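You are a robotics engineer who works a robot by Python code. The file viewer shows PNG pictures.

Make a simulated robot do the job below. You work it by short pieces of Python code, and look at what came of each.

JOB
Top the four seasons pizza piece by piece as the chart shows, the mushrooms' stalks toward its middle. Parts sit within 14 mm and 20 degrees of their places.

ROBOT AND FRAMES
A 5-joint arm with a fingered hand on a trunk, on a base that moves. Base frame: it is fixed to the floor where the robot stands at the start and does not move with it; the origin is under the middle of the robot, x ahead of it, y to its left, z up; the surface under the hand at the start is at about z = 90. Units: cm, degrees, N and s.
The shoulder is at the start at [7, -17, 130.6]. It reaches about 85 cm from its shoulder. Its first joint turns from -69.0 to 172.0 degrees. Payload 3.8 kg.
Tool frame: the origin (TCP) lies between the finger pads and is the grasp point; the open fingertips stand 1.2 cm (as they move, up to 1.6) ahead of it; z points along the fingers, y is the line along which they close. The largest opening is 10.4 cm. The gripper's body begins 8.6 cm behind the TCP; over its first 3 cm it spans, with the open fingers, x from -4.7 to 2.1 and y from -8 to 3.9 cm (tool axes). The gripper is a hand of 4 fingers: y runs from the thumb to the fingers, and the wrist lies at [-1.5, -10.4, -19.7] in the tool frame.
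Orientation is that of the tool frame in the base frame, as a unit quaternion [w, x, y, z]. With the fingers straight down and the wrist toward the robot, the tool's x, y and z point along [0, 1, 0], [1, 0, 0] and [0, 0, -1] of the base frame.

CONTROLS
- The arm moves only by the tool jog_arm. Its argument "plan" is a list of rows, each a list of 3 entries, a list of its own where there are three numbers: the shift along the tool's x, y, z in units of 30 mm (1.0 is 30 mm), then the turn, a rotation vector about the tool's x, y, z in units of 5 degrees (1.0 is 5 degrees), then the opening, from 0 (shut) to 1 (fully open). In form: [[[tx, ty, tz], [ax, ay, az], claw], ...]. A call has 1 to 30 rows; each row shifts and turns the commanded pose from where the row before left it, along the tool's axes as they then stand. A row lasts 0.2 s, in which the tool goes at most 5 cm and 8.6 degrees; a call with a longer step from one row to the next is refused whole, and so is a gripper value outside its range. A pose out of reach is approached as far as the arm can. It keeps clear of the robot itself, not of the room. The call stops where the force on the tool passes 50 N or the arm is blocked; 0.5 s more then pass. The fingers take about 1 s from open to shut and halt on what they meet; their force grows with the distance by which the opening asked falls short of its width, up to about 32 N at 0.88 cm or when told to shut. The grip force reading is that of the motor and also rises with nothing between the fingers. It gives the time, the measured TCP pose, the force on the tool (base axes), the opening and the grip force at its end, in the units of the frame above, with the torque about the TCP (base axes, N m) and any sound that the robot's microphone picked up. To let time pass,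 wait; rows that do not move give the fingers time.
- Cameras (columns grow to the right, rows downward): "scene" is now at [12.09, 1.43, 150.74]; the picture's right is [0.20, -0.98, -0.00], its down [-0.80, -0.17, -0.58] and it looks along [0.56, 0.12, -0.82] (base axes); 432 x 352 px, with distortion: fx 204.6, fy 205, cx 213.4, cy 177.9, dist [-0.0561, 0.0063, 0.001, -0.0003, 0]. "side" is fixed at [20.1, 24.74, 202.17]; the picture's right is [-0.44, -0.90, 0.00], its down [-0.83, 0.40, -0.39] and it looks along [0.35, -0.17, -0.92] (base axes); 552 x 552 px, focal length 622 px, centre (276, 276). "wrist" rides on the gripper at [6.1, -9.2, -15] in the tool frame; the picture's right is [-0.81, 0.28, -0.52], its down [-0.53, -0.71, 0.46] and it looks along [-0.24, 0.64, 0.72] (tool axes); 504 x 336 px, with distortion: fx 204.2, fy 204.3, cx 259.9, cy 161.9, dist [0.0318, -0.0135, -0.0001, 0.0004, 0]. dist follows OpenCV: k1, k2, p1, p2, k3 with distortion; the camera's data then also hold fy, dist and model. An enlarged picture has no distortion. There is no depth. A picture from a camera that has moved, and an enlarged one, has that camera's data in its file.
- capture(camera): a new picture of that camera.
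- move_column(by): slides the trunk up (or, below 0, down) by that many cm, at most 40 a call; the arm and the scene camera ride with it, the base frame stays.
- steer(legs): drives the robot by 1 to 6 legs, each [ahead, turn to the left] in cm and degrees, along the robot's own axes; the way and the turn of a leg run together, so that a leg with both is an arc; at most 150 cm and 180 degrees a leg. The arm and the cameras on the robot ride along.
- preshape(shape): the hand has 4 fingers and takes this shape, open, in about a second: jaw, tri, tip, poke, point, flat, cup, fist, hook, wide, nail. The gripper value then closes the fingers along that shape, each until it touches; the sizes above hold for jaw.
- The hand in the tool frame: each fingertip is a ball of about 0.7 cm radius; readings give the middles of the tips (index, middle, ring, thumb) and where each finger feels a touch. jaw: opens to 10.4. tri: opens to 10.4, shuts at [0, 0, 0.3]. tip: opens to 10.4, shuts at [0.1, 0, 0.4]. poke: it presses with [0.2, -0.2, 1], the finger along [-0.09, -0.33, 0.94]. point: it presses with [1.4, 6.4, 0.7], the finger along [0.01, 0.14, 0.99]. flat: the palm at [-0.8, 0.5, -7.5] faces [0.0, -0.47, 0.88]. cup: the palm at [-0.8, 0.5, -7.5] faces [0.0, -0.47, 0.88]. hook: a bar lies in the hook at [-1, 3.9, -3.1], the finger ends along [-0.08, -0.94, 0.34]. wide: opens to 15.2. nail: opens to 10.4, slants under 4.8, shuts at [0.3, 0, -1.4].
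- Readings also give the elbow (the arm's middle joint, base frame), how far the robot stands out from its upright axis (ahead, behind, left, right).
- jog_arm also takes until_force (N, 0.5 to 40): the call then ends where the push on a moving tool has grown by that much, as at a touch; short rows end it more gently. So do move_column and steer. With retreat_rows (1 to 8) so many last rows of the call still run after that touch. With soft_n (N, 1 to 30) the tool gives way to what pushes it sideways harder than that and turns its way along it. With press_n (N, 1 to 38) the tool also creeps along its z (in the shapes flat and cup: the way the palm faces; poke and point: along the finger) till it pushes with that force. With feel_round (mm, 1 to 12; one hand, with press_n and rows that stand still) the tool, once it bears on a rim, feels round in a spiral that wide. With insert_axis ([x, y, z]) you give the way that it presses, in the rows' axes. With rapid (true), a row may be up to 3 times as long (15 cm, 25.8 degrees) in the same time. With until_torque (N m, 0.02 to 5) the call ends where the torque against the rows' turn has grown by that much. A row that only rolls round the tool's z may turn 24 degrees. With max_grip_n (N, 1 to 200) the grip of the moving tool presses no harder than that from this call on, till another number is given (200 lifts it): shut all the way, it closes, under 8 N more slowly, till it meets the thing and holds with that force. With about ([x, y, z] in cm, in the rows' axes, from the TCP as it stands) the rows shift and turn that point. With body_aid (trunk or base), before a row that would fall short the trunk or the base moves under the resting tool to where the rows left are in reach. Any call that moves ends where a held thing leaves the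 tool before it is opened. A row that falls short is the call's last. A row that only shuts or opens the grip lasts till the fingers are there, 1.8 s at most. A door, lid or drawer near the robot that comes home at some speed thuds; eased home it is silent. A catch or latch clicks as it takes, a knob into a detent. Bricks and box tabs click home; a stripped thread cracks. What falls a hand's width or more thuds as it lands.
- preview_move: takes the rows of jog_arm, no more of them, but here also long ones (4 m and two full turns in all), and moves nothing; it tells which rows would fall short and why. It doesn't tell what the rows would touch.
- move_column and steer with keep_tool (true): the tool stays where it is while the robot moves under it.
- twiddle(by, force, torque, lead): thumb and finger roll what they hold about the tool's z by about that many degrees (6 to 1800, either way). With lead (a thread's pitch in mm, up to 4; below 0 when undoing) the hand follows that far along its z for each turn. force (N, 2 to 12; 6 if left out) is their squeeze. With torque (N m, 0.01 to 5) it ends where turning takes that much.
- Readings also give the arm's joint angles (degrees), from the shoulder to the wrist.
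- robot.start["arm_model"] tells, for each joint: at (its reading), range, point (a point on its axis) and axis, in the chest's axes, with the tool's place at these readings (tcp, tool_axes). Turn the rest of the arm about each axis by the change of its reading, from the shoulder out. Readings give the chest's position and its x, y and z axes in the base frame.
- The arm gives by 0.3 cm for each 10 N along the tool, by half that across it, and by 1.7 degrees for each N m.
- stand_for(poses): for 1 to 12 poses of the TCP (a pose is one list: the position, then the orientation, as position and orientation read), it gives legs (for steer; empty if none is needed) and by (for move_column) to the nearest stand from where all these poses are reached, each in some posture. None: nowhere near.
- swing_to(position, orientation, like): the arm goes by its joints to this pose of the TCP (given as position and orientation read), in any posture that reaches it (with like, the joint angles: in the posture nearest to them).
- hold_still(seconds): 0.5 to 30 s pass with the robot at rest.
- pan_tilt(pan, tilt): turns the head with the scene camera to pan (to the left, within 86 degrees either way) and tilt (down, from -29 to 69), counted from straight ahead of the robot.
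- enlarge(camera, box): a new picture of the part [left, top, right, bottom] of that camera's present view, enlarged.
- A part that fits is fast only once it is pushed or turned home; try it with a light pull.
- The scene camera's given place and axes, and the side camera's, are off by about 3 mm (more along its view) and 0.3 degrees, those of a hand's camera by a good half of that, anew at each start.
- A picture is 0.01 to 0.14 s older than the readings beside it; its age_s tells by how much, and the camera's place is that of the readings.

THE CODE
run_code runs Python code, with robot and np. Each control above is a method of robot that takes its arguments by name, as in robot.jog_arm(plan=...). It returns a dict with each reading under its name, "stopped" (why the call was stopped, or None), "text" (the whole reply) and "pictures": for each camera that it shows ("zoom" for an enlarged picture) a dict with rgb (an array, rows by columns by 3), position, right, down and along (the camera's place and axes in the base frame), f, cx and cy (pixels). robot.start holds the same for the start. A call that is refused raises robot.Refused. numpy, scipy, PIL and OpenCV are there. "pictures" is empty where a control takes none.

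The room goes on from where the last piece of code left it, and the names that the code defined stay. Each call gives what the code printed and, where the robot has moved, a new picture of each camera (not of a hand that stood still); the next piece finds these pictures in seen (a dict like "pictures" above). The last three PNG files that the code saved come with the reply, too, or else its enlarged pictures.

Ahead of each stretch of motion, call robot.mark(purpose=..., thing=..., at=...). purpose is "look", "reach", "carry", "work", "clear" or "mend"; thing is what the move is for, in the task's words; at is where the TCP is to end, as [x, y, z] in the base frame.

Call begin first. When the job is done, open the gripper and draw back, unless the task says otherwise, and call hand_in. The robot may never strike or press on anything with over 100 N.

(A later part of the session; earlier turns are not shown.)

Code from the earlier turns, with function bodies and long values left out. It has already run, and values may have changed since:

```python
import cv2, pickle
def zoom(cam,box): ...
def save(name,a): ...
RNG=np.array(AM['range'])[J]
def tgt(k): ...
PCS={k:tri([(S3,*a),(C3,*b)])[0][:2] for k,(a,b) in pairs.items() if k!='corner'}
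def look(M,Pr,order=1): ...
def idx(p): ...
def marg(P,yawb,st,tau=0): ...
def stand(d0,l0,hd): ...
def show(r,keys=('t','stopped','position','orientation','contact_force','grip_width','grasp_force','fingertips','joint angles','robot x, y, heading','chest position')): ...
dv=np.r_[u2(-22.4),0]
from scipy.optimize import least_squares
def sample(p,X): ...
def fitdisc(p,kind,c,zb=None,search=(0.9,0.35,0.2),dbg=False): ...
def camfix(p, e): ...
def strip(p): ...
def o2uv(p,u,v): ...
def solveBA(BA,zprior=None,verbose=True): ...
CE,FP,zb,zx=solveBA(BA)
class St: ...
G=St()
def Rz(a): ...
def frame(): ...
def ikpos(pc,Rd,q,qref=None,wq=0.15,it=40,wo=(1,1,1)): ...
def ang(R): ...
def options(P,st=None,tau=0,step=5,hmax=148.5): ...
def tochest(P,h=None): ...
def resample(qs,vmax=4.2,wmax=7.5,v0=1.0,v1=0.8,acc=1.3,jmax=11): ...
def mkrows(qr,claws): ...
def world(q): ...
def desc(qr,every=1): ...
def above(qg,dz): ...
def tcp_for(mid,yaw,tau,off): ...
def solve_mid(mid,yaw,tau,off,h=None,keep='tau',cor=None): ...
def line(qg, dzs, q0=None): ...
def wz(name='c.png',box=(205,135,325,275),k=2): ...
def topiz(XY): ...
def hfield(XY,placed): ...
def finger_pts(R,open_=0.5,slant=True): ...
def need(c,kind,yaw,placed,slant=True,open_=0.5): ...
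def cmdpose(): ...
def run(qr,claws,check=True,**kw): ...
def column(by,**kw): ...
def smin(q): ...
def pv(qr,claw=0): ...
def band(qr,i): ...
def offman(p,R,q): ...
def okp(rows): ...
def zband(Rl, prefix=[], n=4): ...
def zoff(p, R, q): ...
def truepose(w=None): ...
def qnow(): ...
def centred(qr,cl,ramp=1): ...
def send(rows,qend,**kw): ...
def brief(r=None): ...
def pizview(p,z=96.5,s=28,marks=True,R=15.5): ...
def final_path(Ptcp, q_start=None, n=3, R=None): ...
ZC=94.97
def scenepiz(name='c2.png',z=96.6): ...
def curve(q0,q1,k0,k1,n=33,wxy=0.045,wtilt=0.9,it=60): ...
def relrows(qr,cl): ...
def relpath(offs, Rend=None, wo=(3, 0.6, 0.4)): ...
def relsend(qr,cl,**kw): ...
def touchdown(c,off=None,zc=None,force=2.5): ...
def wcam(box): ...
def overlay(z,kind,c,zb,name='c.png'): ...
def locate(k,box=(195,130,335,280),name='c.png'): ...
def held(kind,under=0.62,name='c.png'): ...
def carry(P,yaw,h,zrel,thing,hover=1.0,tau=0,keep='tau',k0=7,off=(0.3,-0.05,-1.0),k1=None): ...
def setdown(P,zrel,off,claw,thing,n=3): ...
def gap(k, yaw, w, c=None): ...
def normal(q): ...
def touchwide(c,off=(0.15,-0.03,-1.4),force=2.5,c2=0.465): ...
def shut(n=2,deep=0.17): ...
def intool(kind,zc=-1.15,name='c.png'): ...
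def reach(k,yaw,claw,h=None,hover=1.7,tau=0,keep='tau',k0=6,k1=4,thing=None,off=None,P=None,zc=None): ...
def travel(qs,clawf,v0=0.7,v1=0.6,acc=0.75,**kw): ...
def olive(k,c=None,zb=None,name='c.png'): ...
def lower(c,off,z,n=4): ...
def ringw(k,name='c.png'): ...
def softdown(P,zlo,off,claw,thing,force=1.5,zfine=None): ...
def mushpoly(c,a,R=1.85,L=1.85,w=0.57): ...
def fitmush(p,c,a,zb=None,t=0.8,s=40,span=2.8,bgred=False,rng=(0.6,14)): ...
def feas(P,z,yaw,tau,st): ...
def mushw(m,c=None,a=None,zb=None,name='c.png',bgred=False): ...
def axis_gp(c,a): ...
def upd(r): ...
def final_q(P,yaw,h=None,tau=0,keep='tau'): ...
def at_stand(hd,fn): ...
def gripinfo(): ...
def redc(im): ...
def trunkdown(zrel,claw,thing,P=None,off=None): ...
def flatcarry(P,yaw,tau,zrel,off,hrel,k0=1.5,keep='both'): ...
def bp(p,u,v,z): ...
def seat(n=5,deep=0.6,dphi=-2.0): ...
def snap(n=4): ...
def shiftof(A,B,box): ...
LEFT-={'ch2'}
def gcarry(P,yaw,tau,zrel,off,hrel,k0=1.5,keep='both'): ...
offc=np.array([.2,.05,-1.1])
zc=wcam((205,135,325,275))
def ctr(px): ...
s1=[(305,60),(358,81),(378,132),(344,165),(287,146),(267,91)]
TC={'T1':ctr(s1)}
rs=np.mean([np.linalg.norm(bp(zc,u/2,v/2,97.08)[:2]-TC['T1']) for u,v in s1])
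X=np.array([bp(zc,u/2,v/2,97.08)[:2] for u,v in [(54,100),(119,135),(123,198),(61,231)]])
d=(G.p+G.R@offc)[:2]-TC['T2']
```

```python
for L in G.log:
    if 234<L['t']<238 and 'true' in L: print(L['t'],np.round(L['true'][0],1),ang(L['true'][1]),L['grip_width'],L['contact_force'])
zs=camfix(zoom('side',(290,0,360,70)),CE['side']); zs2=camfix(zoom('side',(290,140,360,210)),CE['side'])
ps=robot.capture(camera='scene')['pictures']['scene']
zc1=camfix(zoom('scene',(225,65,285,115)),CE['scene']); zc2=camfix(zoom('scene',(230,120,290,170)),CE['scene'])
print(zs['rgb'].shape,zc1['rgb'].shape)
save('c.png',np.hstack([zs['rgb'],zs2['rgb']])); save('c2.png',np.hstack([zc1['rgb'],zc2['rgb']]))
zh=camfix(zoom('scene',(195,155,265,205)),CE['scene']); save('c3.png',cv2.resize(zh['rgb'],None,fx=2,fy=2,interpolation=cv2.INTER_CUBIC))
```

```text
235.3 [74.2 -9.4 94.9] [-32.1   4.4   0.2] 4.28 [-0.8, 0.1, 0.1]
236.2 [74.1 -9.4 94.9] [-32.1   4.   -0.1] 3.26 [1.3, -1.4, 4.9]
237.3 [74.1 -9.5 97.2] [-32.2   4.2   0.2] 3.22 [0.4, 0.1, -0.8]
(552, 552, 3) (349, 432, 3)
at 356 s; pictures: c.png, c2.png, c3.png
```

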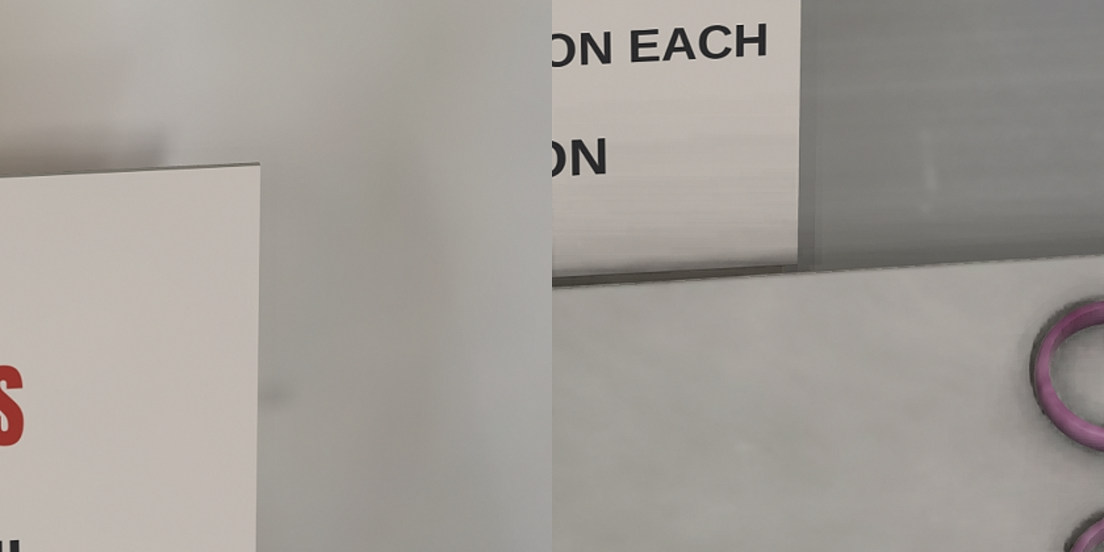

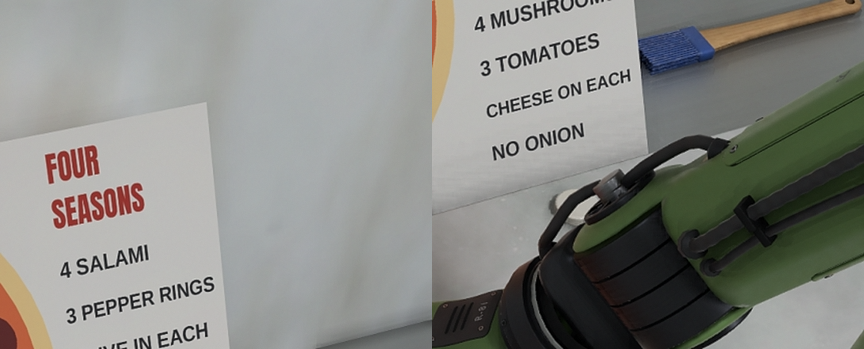

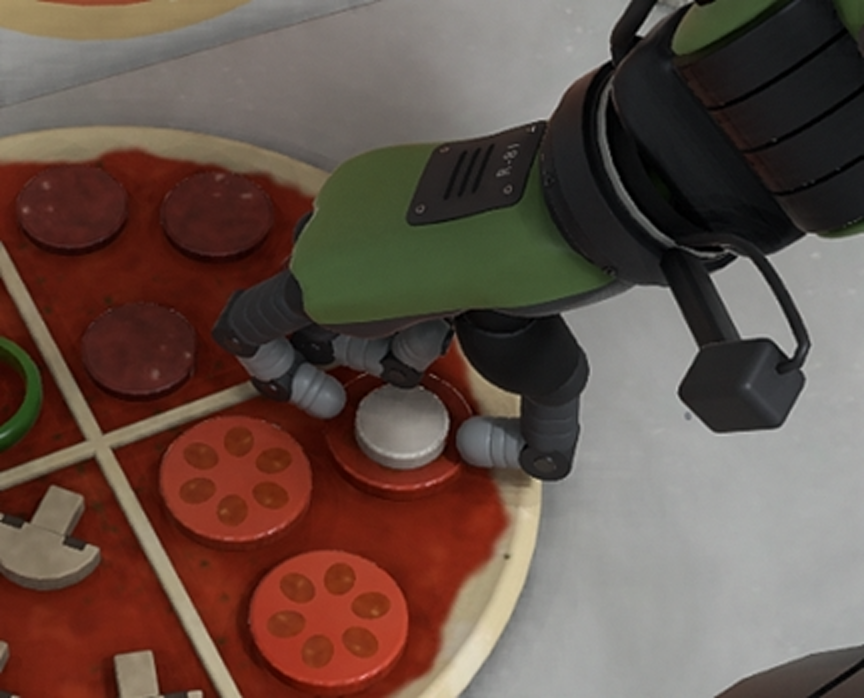

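```python
def ray(p,u,v):
    d=p['along']+p['right']*((u-p['cx'])/p['f'])+p['down']*((v-p['cy'])/p['f']); return np.array(p['position']),d/np.linalg.norm(d)
def tri(*rs):
    A=sum(np.eye(3)-np.outer(d,d) for o,d in rs); b=sum((np.eye(3)-np.outer(d,d))@o for o,d in rs); X=np.linalg.solve(A,b)
    return X,[round(float(np.linalg.norm(np.cross(X-o,d))),2) for o,d in rs]
Xt,e1=tri(ray(zs,260,166),ray(zc1,206,102)); Xh,e2=tri(ray(zs2,766-552,56),ray(zc2,631-432,82)); Xn,e3=tri(ray(zs2,606-552,174),ray(zc2,584-432,137))
for X,e in((Xt,e1),(Xh,e2),(Xn,e3)): print(X.round(1),round(float(X@dv),2),e)
sl=((Xt-Xn)@dv)/(Xt[2]-Xn[2]); d0=Xn@dv; z0=Xn[2]; print('slope',sl,'at board level',d0+sl*(95.65-z0))
def tooljoint(u,v,x):
    o,d=ray(zh,u/2,v/2); ot=G.R.T@(o-G.p); dt=G.R.T@d; return (ot+dt*(x-ot[0])/dt[0]).round(2)
for n,u,v,x in (('idx tip',326,398,.1),('DIP',272,385,.9),('PIP',232,336,1.3),('MCP',310,250,1.8),('mid PIP',318,345,-.5),('thumb tip',481,440,.18),('thumb IP',543,463,.9)): print(n,tooljoint(u,v,x))
```

```text
[ 92.4 -19.7 118.9] 92.9 [0.04, 0.04]
[ 81.5 -14.3  98.1] 80.81 [0.01, 0.01]
[81.7 -9.9 95.4] 79.34 [0.01, 0.01]
slope 0.5774703893014969 at board level 79.45186422841306
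idx tip [ 0.1   2.57 -1.42]
DIP [ 0.9   4.15 -2.45]
PIP [ 1.3   5.35 -5.01]
MCP [  1.8    2.77 -10.89]
mid PIP [-0.5   3.09 -3.29]
thumb tip [ 0.18 -2.64 -1.65]
thumb IP [ 0.9  -4.79 -2.4 ]
at 356 s; pictures: none, as the robot has not moved
```

```python
robot.mark(purpose='clear',thing='cheese',at=[float(G.p[0]),float(G.p[1]),98.3])
column(1.7)
reach('ch1',-14,0.36,h=129.2,thing='cheese',off=[.2,-.05,-1.4],k0=2,k1=3,hover=1.6)
f=locate('ch1')
p=scenepiz(z=97.4)
```

```text
goal ch1 [-59. 102.  53.  23. 122.] [-15.8  -0.   -0. ]
   path {'tilt': 7.1, 'len': 28.9, 'D': 25.4, 'dmax': 72.8, 'zmax': 111.6}
t 362.9 p [77.2  -3.63 96.5 ] ang [-14.1   2.7   0.8] F [0.5, 0.7, 0.3] w 3.67 gf 0.1 h 129.2 err [ 0.01 -0.02 -0.05] band [-0.39  0.09] z0 -0.02
    tips [0.07, 2.64, -1.48] [0.18, -2.75, -1.55] touch None
seen ch1 [-0.07 -0.05] dr -0.03 n 36 in tool [ 0.03 -0.1   0.86]
at 363 s; pictures: scene, wrist, side, c.png, c2.png
```

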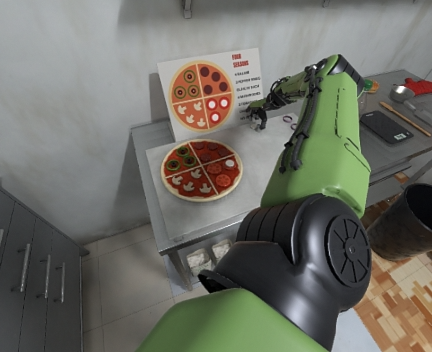

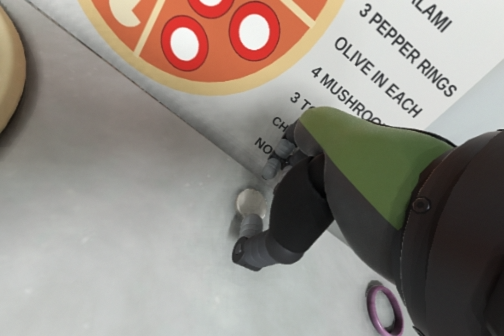

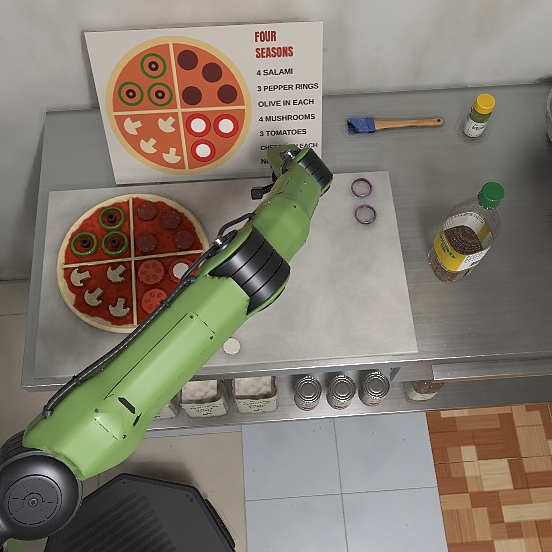

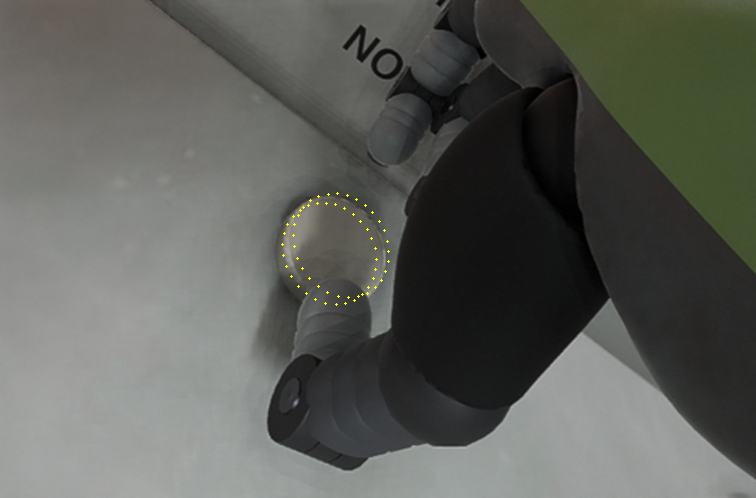

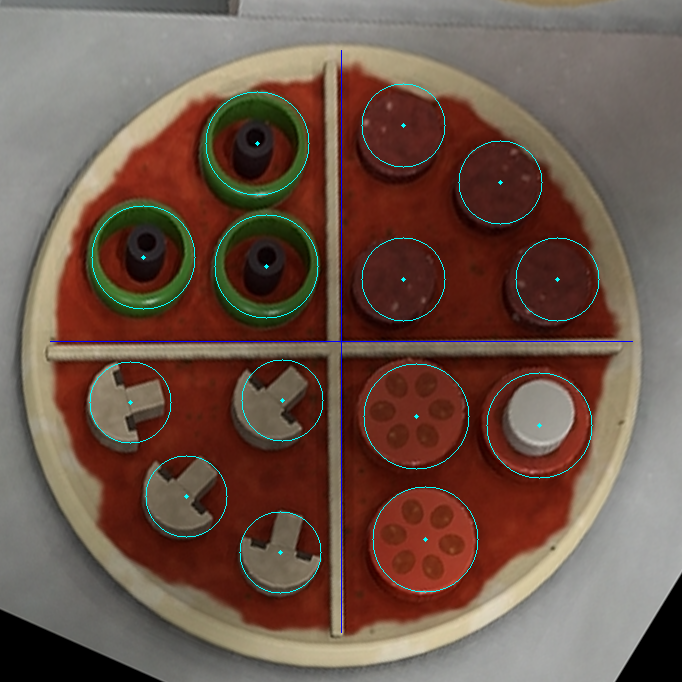

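```python
c=f['c']+(G.R@[.08,-.03,0])[:2]
r=touchdown(c,off=np.array([.2,-.02,-1.4]))
assert r['stopped'] and G.p[2]<ZC+.3
seat(5,0.35,-1.0)
z=wz('c2.png')
P=tgt('T1')+[.25,.03]
if G.r['contact_force'][2]>3.5 and 2.1<G.r['grip_width']<3.0:
    robot.mark(purpose='carry',thing='cheese',at=[float(P[0]),float(P[1]),96.6])
    column(2.5); brief(); gripinfo()
z=wz()
```

```text
touch at [77.12 -3.84 94.88] piece in tool [ 0.37 -0.12 -1.07] [-15.4   0.4  -0.1] [0.1, 0.2, -0.1] [[0.47, 2.22, -0.69], None, None, None] stopped in row 8: th []
   seat [-16.    0.   -1.1] True
t 366.4 p [77.04 -3.75 94.88] ang [-16.   -0.1  -1. ] F [-1.4, 0.2, 9.2] w 2.84 gf 3.6 h 129.1 err [ 0.05 -0.18  0.47] band [-0.39  0.09] z0 -0.3
    tips [0.34, 1.9, -1.33] [0.19, -2.42, -1.48] touch [[0.49, 1.41, -1.04], None, None, [-0.05, -2.35, -0.93]]
   idx [ 0.15 -0.49  0.29] th [-0.24  0.07  0.55] w 2.84
t 367.4 p [77.06 -3.83 96.88] ang [-15.9   0.   -0.9] F [0.4, 0.2, 0.3] w 2.42 gf 4.9 h 131.5 err [ 0.05 -0.18  0.47] band [-0.39  0.09] z0 0.31
    tips [0.34, 1.9, -1.33] [0.28, -2.08, -1.46] touch [[0.26, 1.38, -1.33], None, None, [0.2, -1.58, -1.37]]
   idx [-0.08 -0.52  0.  ] th [-0.08  0.5   0.09] w 2.42
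at 367 s; pictures: scene, wrist, side, c2.png, c.png
```

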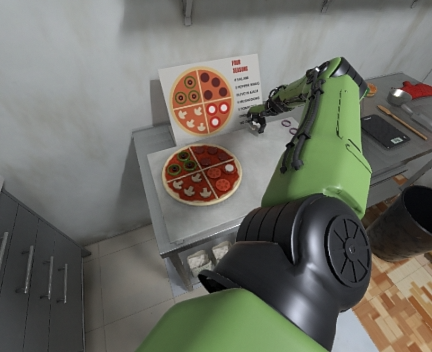

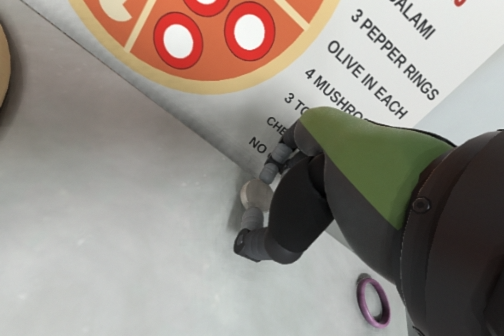

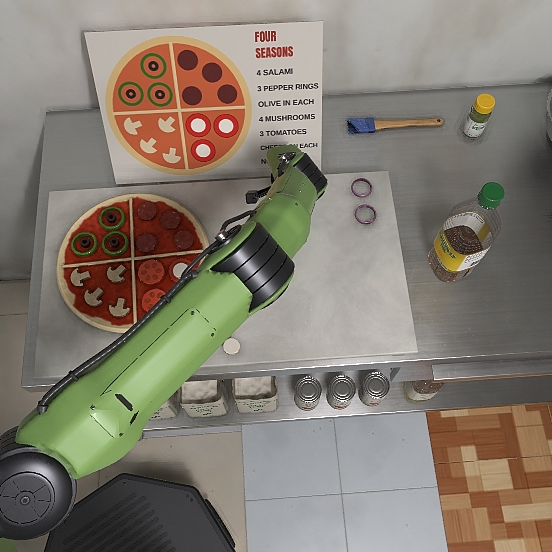

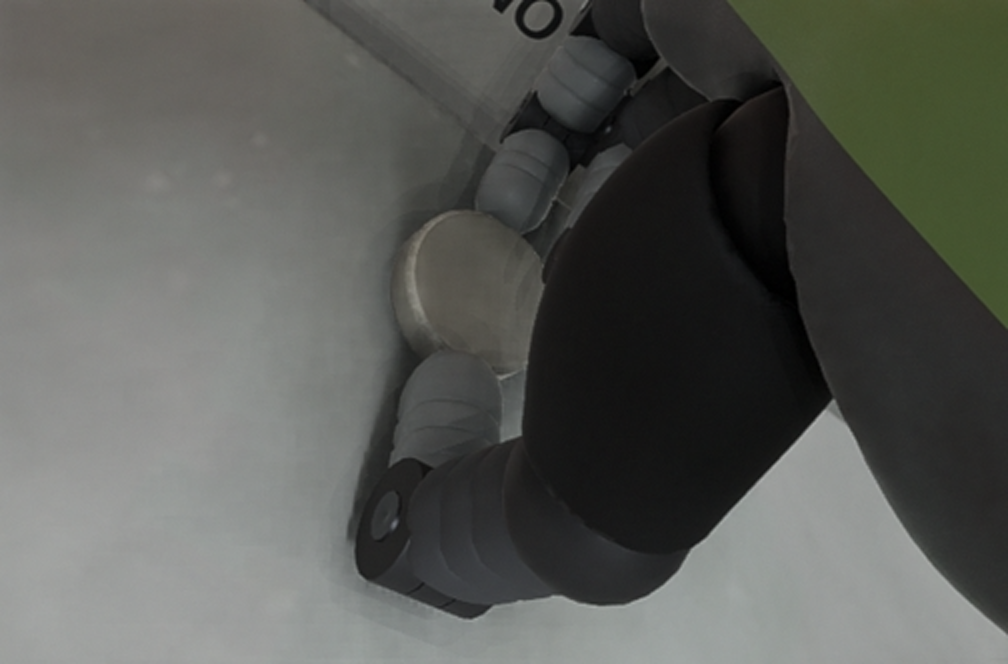

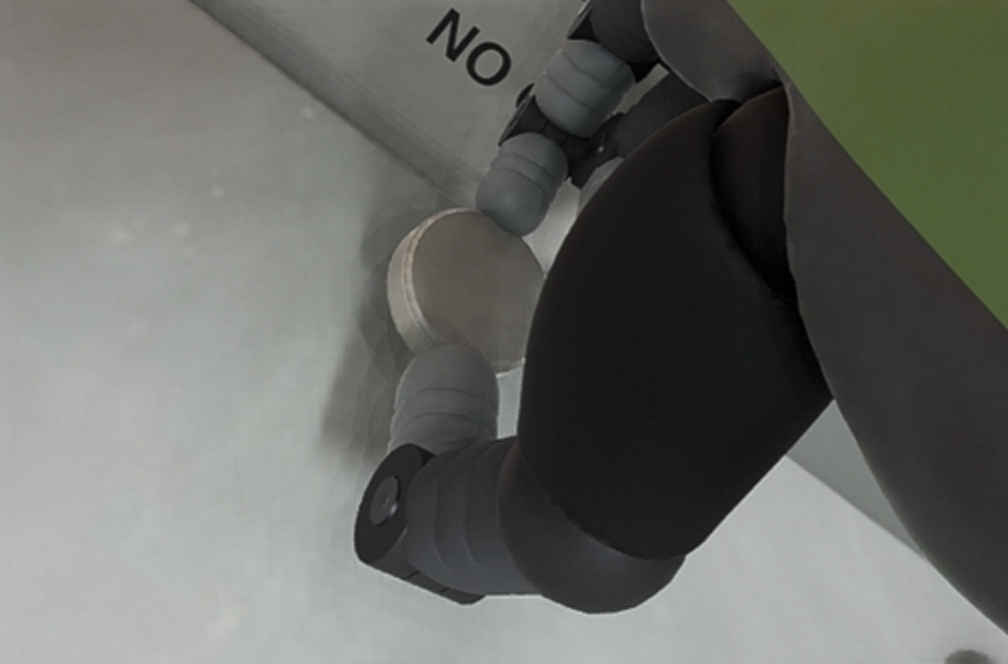

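```python
LEFT-={'ch1'}
column(141.7-G.h); gripinfo()
offc=np.array([.38,-.02,-1.1])
ok=gcarry(P,26,0,96.62,offc,139.8,k0=0)
z=wz()
```

```text
idx [-0.22 -0.5   0.06] th [-0.04  0.55  0.06] w 2.41
goal [-53.  94. 106.  -8.  79.] [25.2 -3.4 -0.1] [71.4  25.25 98.58]
   path {'tilt': 3.4, 'len': 31.9, 'D': 29.6, 'dmax': 72.7, 'zmax': 107.3}
   zs [107.3 106.2 105.2 104.1 103.  102.  100.9  99.8  98.8]
t 373.8 p [71.44 25.26 98.52] ang [25.2 -3.5 -0.3] F [0.8, 0.3, -0.1] w 2.42 gf 5.1 h 141.7 err [ 0.04  0.01 -0.02] band [-0.27  0.15] z0 0.04
    tips [0.34, 1.9, -1.33] [0.23, -2.17, -1.52] touch [[0.21, 1.43, -1.28], None, None, [0.13, -1.53, -1.3]]
   idx [-0.13 -0.47  0.05] th [-0.1   0.64  0.22] w 2.42
   piece over [0.02 0.01]
at 374 s; pictures: scene, wrist, side, c.png
```

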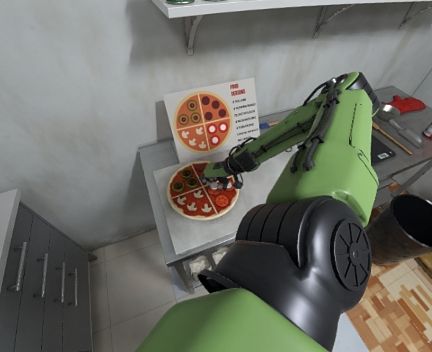

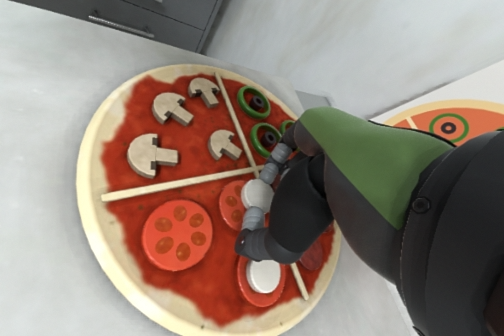

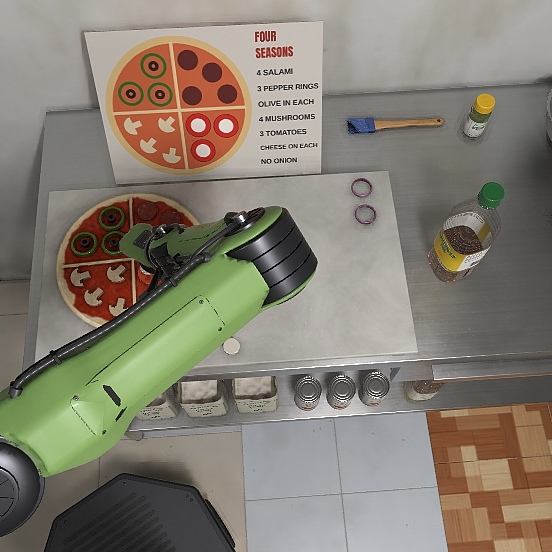

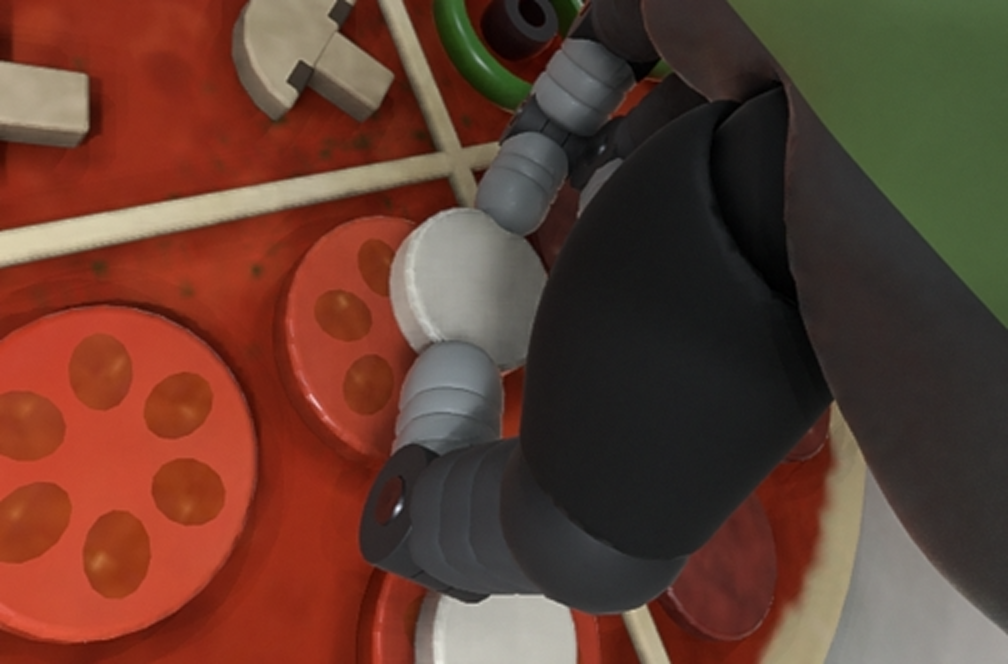

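```python
trunkdown(96.68,0.36,'cheese'); z=wz()
for hd in (4,3,2,1):
    print(hd,'ch3',at_stand(hd,lambda:[(int(round(y)),round(float(h),1),int(q[0]),int(q[3])) for y,h,q in options([*PCS['ch3'],ZC],step=5)]))
    print(hd,'T3',at_stand(hd,lambda:[(int(round(y)),round(float(h),1),int(q[0]),int(q[3])) for y,h,q in options([*tgt('T3'),96.6],step=10) if 15<y<70]))
```

```text
down [71.45 25.26 96.78] [25.1 -3.5 -0.2] [-0.7, -0.3, 0.1] 2.42 None
   idx [-0.1  -0.53  0.11] th [-0.09  0.67  0.23] w 2.42
t 376.1 p [71.46 25.23 96.76] ang [25.1 -3.5 -0.3] F [0.1, 0.1, -0.1] w 3.67 gf 0.1 h 140.0 err [ 0.04  0.01 -0.02] band [-0.27  0.15] z0 0.11
    tips [0.09, 2.58, -1.45] [0.07, -2.66, -1.62] touch None
4 ch3 [(-66, 144.4, -51, -71), (24, 148.3, -59, 10), (29, 147.7, -60, 14), (34, 147.1, -62, 17), (39, 146.5, -63, 20)]
4 T3 [(24, 140.0, -54, -11), (34, 139.9, -55, -2), (44, 139.5, -56, 6), (54, 139.0, -57, 14), (64, 138.3, -58, 22)]
3 ch3 [(-67, 144.7, -48, -72), (23, 148.0, -59, 9), (28, 147.4, -60, 12), (33, 146.8, -61, 16), (38, 146.2, -63, 19)]
3 T3 [(23, 139.2, -53, -12), (33, 139.2, -54, -3), (43, 138.9, -55, 5), (53, 138.4, -56, 13), (63, 137.7, -57, 21)]
2 ch3 [(-63, 143.7, -51, -69), (17, 148.2, -57, 4), (22, 147.6, -58, 8), (27, 147.0, -60, 11), (32, 146.5, -61, 14), (37, 145.9, -62, 18)]
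2 T3 [(22, 138.5, -53, -13), (32, 138.5, -54, -4), (42, 138.2, -54, 4), (52, 137.7, -55, 12), (62, 137.1, -57, 20)]
1 ch3 [(-64, 144.0, -47, -71), (-59, 142.3, -54, -67), (11, 148.3, -56, 0), (16, 147.7, -57, 3), (21, 147.2, -58, 6), (26, 146.6, -59, 10), (31, 146.1, -61, 13), (36, 145.6, -62, 17)]
1 T3 [(21, 137.8, -52, -14), (31, 137.8, -53, -5), (41, 137.6, -54, 3), (51, 137.1, -55, 12), (61, 136.5, -56, 20)]
at 376 s; pictures: scene, wrist, side, c.png
```

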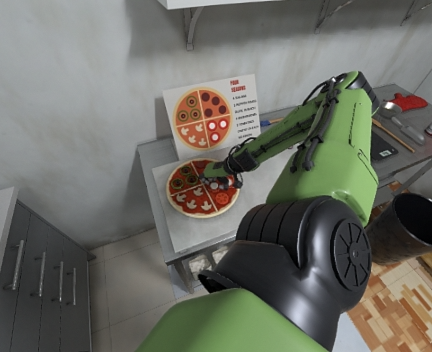

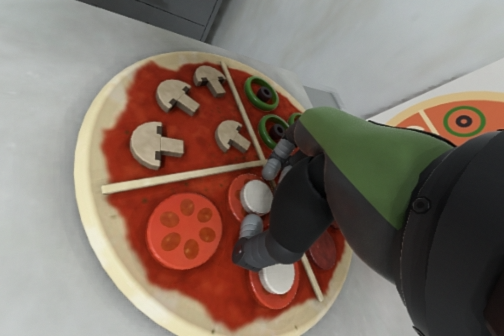

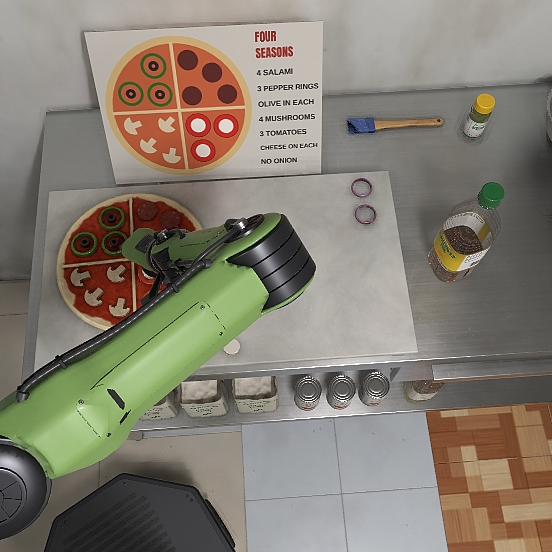

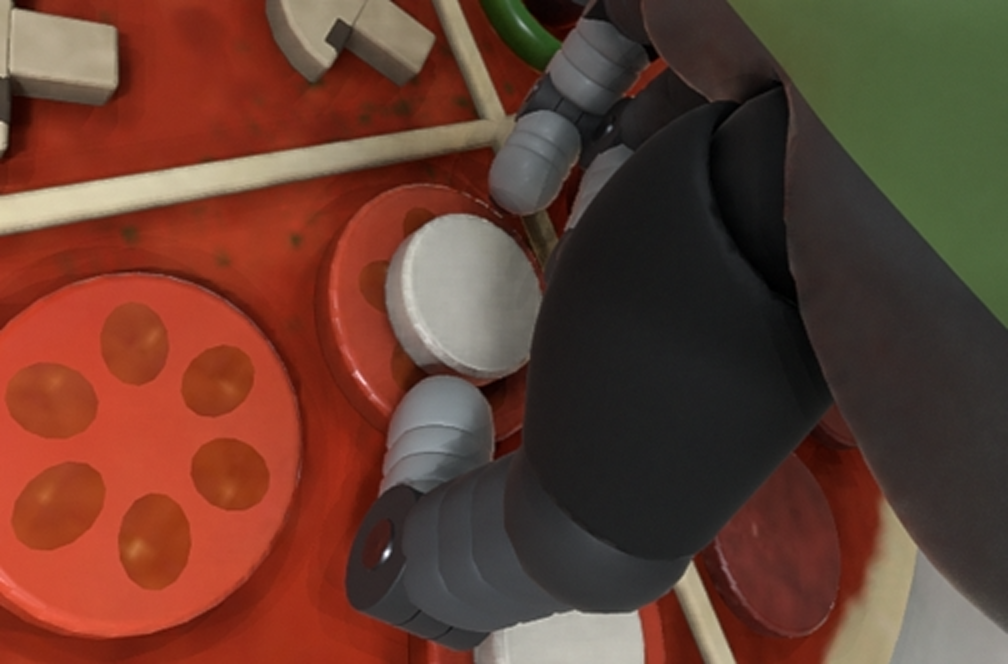

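```python
robot.mark(purpose='reach',thing='cheese',at=[float(PCS['ch3'][0]),float(PCS['ch3'][1]),ZC])
column(147.5-G.h)
r=upd(robot.steer(legs=[[0,-8.5]])); brief(); print(G.st,r['stopped'])
o=[(int(round(y)),round(float(h),1),int(q[0]),int(q[3])) for y,h,q in options([*PCS['ch3'],ZC],step=5)]; print(o)
s=feas(PCS['ch3'],ZC,30,0,G.st); HP=float(s[0]); print(HP,s[1].round(0))
off3=np.array([.2,-.04,-1.4])
qg=solve_mid([*PCS['ch3'],ZC+1.4],30,0,off3,h=HP,keep='both'); G.qg=qg; qh=above(qg,0.15)
print(qh.round(0),world(qh)[0].round(2),ang(world(qh)[1]))
assert world(qh)[0][2]>96.4
r=travel(curve(qnow(),qh,0,0),0.36); brief()
f=locate('ch3')
```

```text
t 379.0 p [ 65.81  19.32 104.29] ang [16.9 -3.6 -0.3] F [0.5, 0.1, 0.1] w 3.67 gf 0.1 h 147.4 err [ 0.04  0.01 -0.02] band [-0.27  0.15] z0 -0.03
    tips [0.09, 2.58, -1.45] [0.07, -2.66, -1.62] touch None
[27.93997475 61.86784091  0.46981486] None
[(-65, 144.1, -46, -71), (10, 148.0, -56, -1), (15, 147.5, -57, 2), (20, 146.9, -58, 5), (25, 146.4, -59, 9), (30, 145.9, -61, 13), (35, 145.4, -62, 16), (40, 144.9, -63, 19)]
145.9618455327697 [-61.  77.  95.  13.  52.]
[-61.  78.  95.  13.  52.] [52.29 17.9  96.57] [30.4  0.1  0.2]
   path {'tilt': 3.6, 'len': 15.7, 'D': 13.6, 'dmax': 53.5, 'zmax': 104.3}
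t 381.2 p [52.15 17.97 96.45] ang [30.2  0.4  0. ] F [-0.5, 0.0, 0.7] w 3.67 gf 0.1 h 147.4 err [-0.16  0.05 -0.13] band [-0.21  0.27] z0 0.07
    tips [0.09, 2.58, -1.45] [0.07, -2.66, -1.62] touch None
seen ch3 [-0.07 -0.01] dr -0.08 n 48 in tool [ 0.1  -0.02  0.8 ]
at 381 s; pictures: scene, wrist, side, c.png
```

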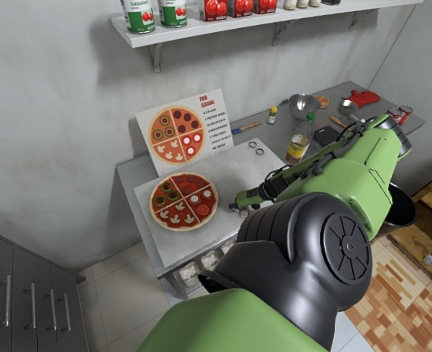

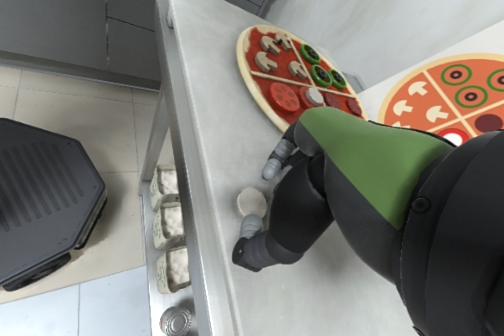

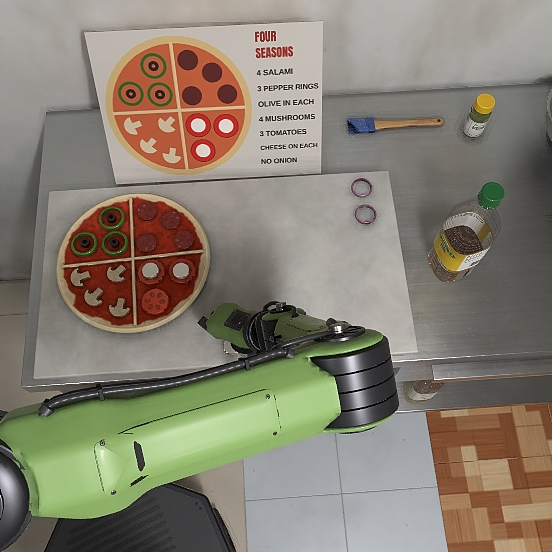

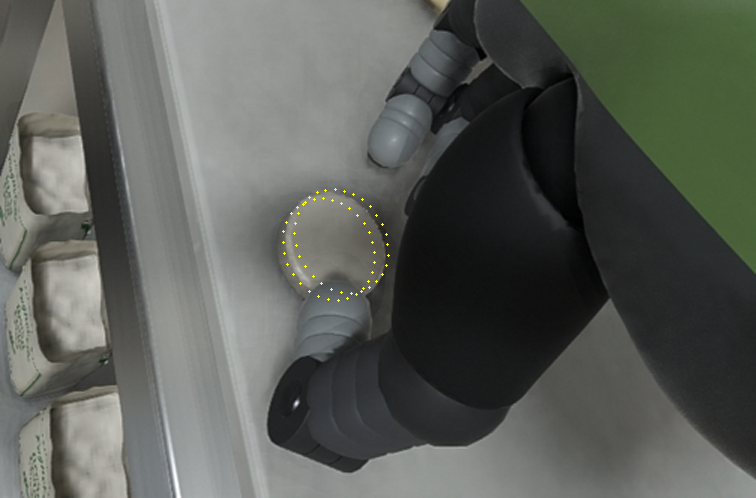

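```python
r=column(-1.9,until_force=2.5); brief(); print(r['stopped'])
assert r['stopped'] and G.p[2]<ZC+.3
seat(5,0.3,-0.7)
z=wz('c2.png')
P=tgt('T3')+[.05,.05]
if G.r['contact_force'][2]>3.5 and 2.1<G.r['grip_width']<3.0:
    robot.mark(purpose='carry',thing='cheese',at=[float(P[0]),float(P[1]),96.6])
    column(1.9); brief(); gripinfo()
z=wz()
```

```text
t 383.0 p [52.38 17.87 94.91] ang [30.7  0.4 -0.1] F [-0.3, -0.4, 1.8] w 3.71 gf 0.1 h 145.8 err [-0.16  0.05 -0.13] band [-0.21  0.27] z0 0.07
    tips [0.16, 2.61, -1.39] [0.07, -2.66, -1.62] touch [[0.6, 2.2, -0.68], None, None, None]
the force on the tool changed by as much as was asked; the commanded pose is now the measured one
   seat [29.5 -0.4 -0.8] True
t 384.1 p [52.4  18.09 94.81] ang [29.8 -0.6 -0.7] F [0.6, 0.4, 10.1] w 2.9 gf 2.5 h 145.8 err [-0.16  0.05 -0.13] band [-0.21  0.27] z0 -0.09
    tips [0.21, 1.85, -1.49] [0.26, -2.29, -1.65] touch [[0.61, 1.52, -0.92], None, None, [-0.02, -2.25, -0.9]]
   idx [ 0.4  -0.33  0.57] th [-0.28  0.04  0.75] w 2.9
t 385.1 p [52.24 17.92 96.48] ang [29.6 -0.6 -0.7] F [-0.3, 0.1, -0.5] w 2.42 gf 4.5 h 147.7 err [-0.16  0.05 -0.13] band [-0.21  0.27] z0 0.03
    tips [0.28, 1.95, -1.29] [0.27, -2.1, -1.53] touch [[0.22, 1.37, -1.38], None, None, [0.07, -1.48, -1.2]]
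   idx [-0.06 -0.58 -0.09] th [-0.2   0.62  0.33] w 2.42
at 385 s; pictures: scene, wrist, side, c2.png, c.png
```

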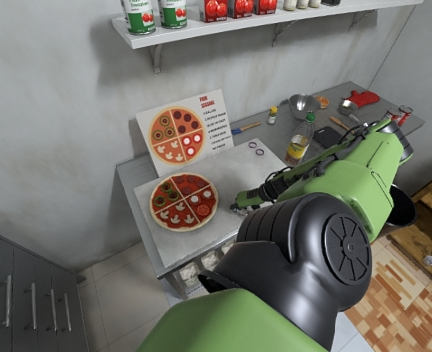

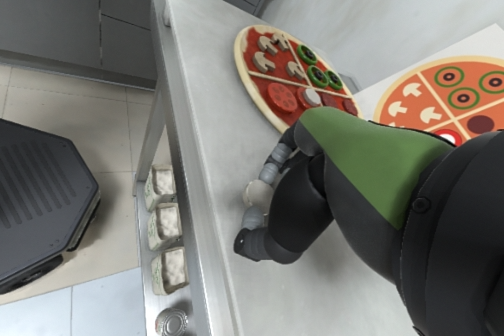

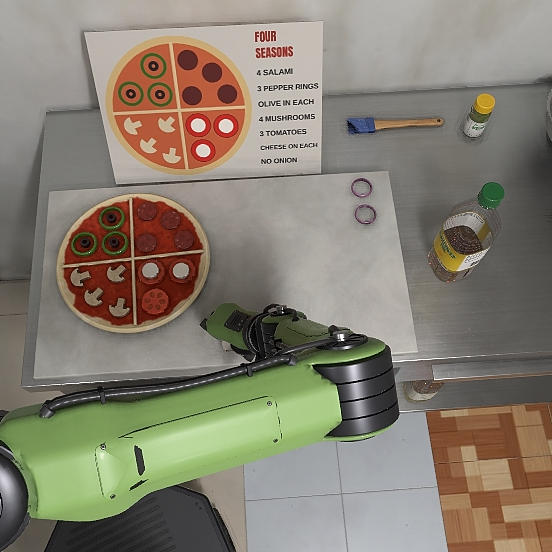

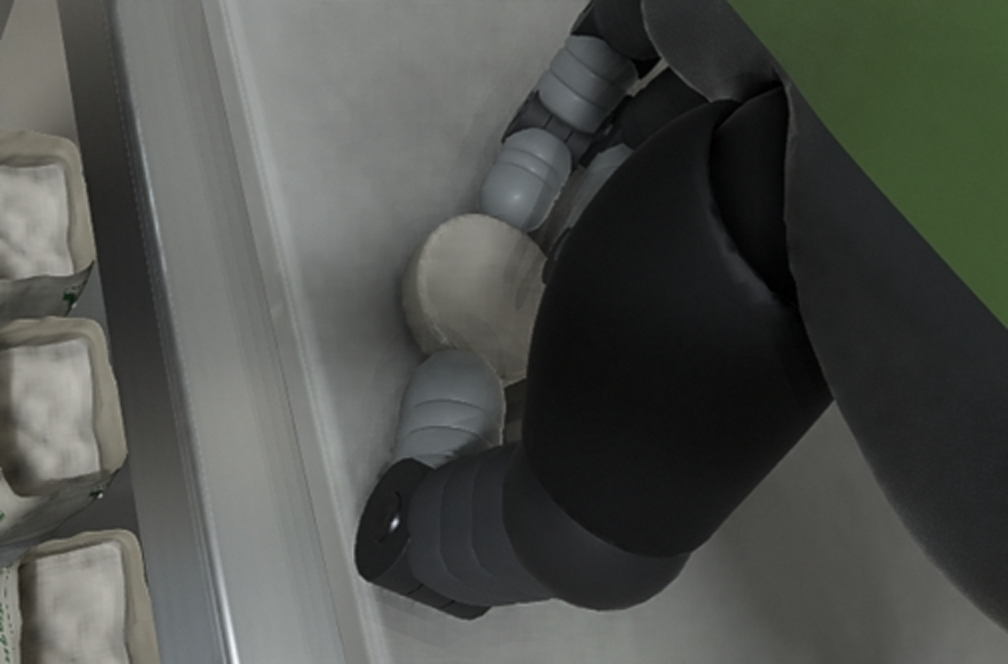

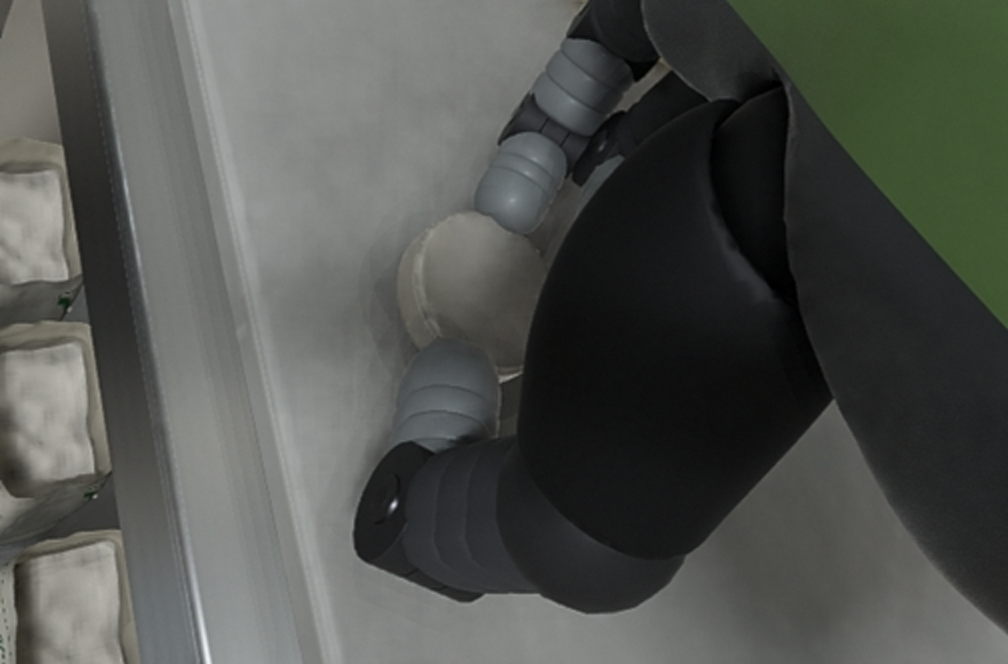

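```python
LEFT-={'ch3'}
offc=np.array([.18,.02,-1.1])
s=feas(P,96.65,42,0,G.st); HP=float(s[0]); print(HP,s[1].round(0))
ok=gcarry(P,42,0,96.65,offc,HP,k0=0)
if ok:
    column(98.0-G.p[2]); brief(); gripinfo(); print('piece over',((G.p+G.R@offc)[:2]-P).round(2))
z=wz()
```

```text
137.15464527891805 [-54. 105. 110.   4.  71.]
goal [-54. 104. 110.   4.  70.] [42.  -0.5  0. ] [ 65.68  26.99 107.16]
   path {'tilt': 1.1, 'len': 19.5, 'D': 16.2, 'dmax': 50.4, 'zmax': 107.2}
   zs [ 96.5  97.8  99.1 100.4 101.7 103.  104.3 105.6 106.9]
t 388.6 p [ 65.83  27.08 107.2 ] ang [41.6 -0.3 -0.4] F [0.4, -0.1, -0.4] w 2.38 gf 5.1 h 147.7 err [0.14 0.08 0.04] band [-0.15  0.27] z0 0.11
    tips [0.28, 1.95, -1.29] [0.15, -2.08, -1.51] touch [[-0.05, 1.3, -0.88], None, None, [0.01, -1.53, -0.96]]
   idx [-0.33 -0.65  0.41] th [-0.14  0.55  0.55] w 2.38
   piece over [0.14 0.08]
t 390.2 p [65.91 27.08 98.15] ang [42.  -0.2 -0.2] F [-0.6, 0.5, 0.2] w 2.38 gf 5.6 h 138.4 err [0.14 0.08 0.04] band [-0.15  0.27] z0 0.02
    tips [0.28, 1.95, -1.29] [0.15, -2.08, -1.51] touch [[0.03, 1.42, -0.86], None, None, [0.05, -1.47, -0.82]]
   idx [-0.25 -0.53  0.43] th [-0.1   0.61  0.69] w 2.38
piece over [0.23 0.08]
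at 390 s; pictures: scene, wrist, side, c.png
```

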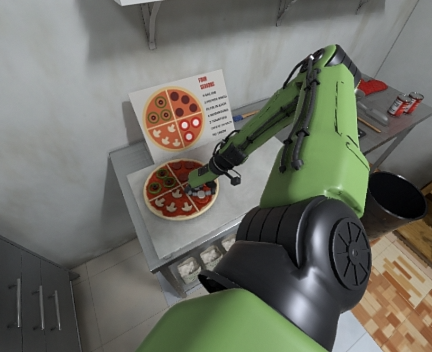

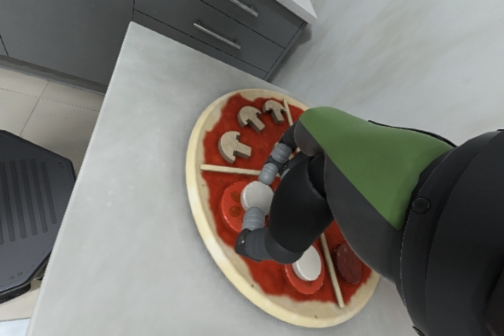

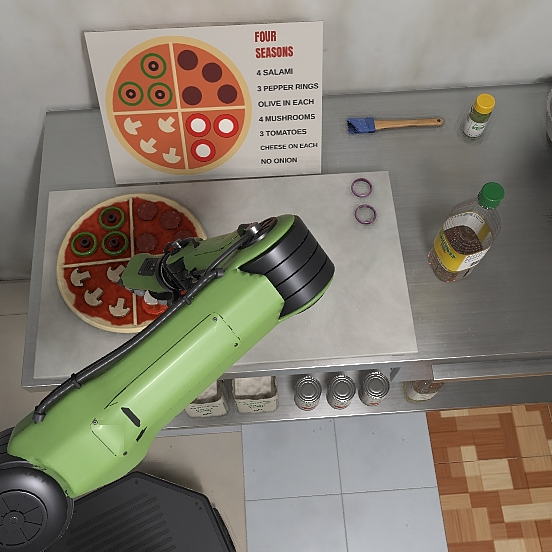

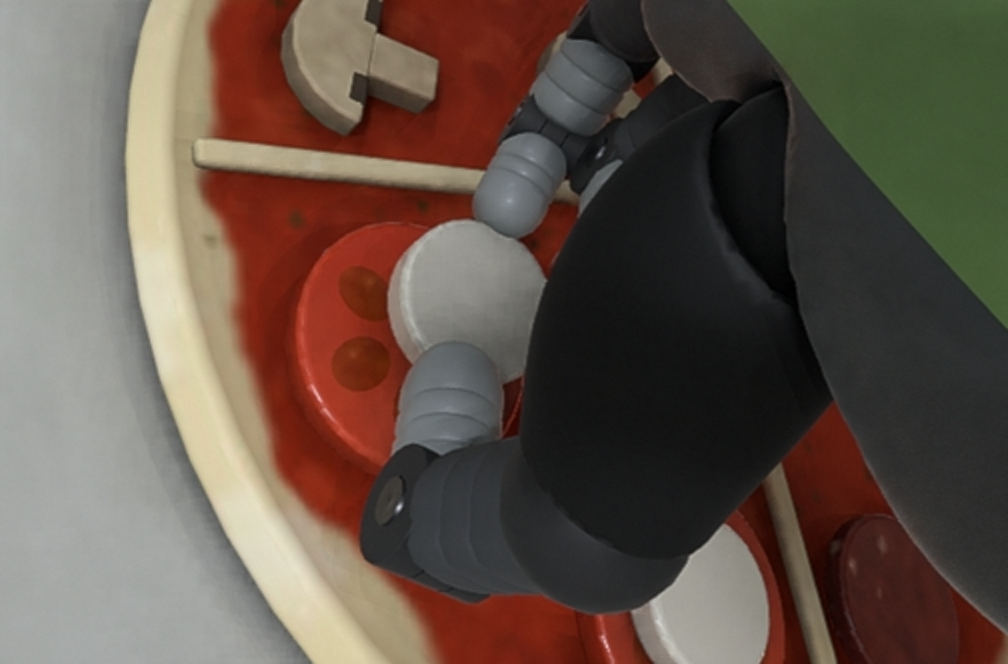

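```python
zc=wcam((205,135,325,275))
X=np.array([bp(zc,u/2,v/2,97.08)[:2] for u,v in [(366,293),(360,363)]])
ct=least_squares(lambda c:np.linalg.norm(X-c,axis=1)-1.38,tgt('T3')).x
zt=G.p[2]+0.8+0.35
cc=bp(zc,474/2,298/2,zt)[:2]
print('tomato',(ct-tgt('T3')).round(2),'cheese-tomato',(cc-ct).round(2),((G.p+G.R@offc)[:2]-ct).round(2))
if np.linalg.norm(cc-ct)<0.55:
    trunkdown(96.92,0.36,'cheese'); z=wz()
```

```text
tomato [ 0.05 -0.  ] cheese-tomato [-0.09  0.11] [0.23 0.13]
down [65.85 27.03 96.86] [42.  -0.1 -0. ] [-1.4, 0.1, 1.8] 2.39 None
   idx [-0.18 -0.54  0.25] th [-0.13  0.64  0.66] w 2.39
t 392.3 p [65.88 26.95 96.81] ang [42.  -0.3  0. ] F [-0.1, 0.0, -0.4] w 3.84 gf 0.0 h 137.2 err [0.14 0.08 0.04] band [-0.15  0.27] z0 0.07
    tips [0.08, 2.58, -1.43] [0.15, -2.78, -1.57] touch None
at 392 s; pictures: scene, wrist, side, c.png
```

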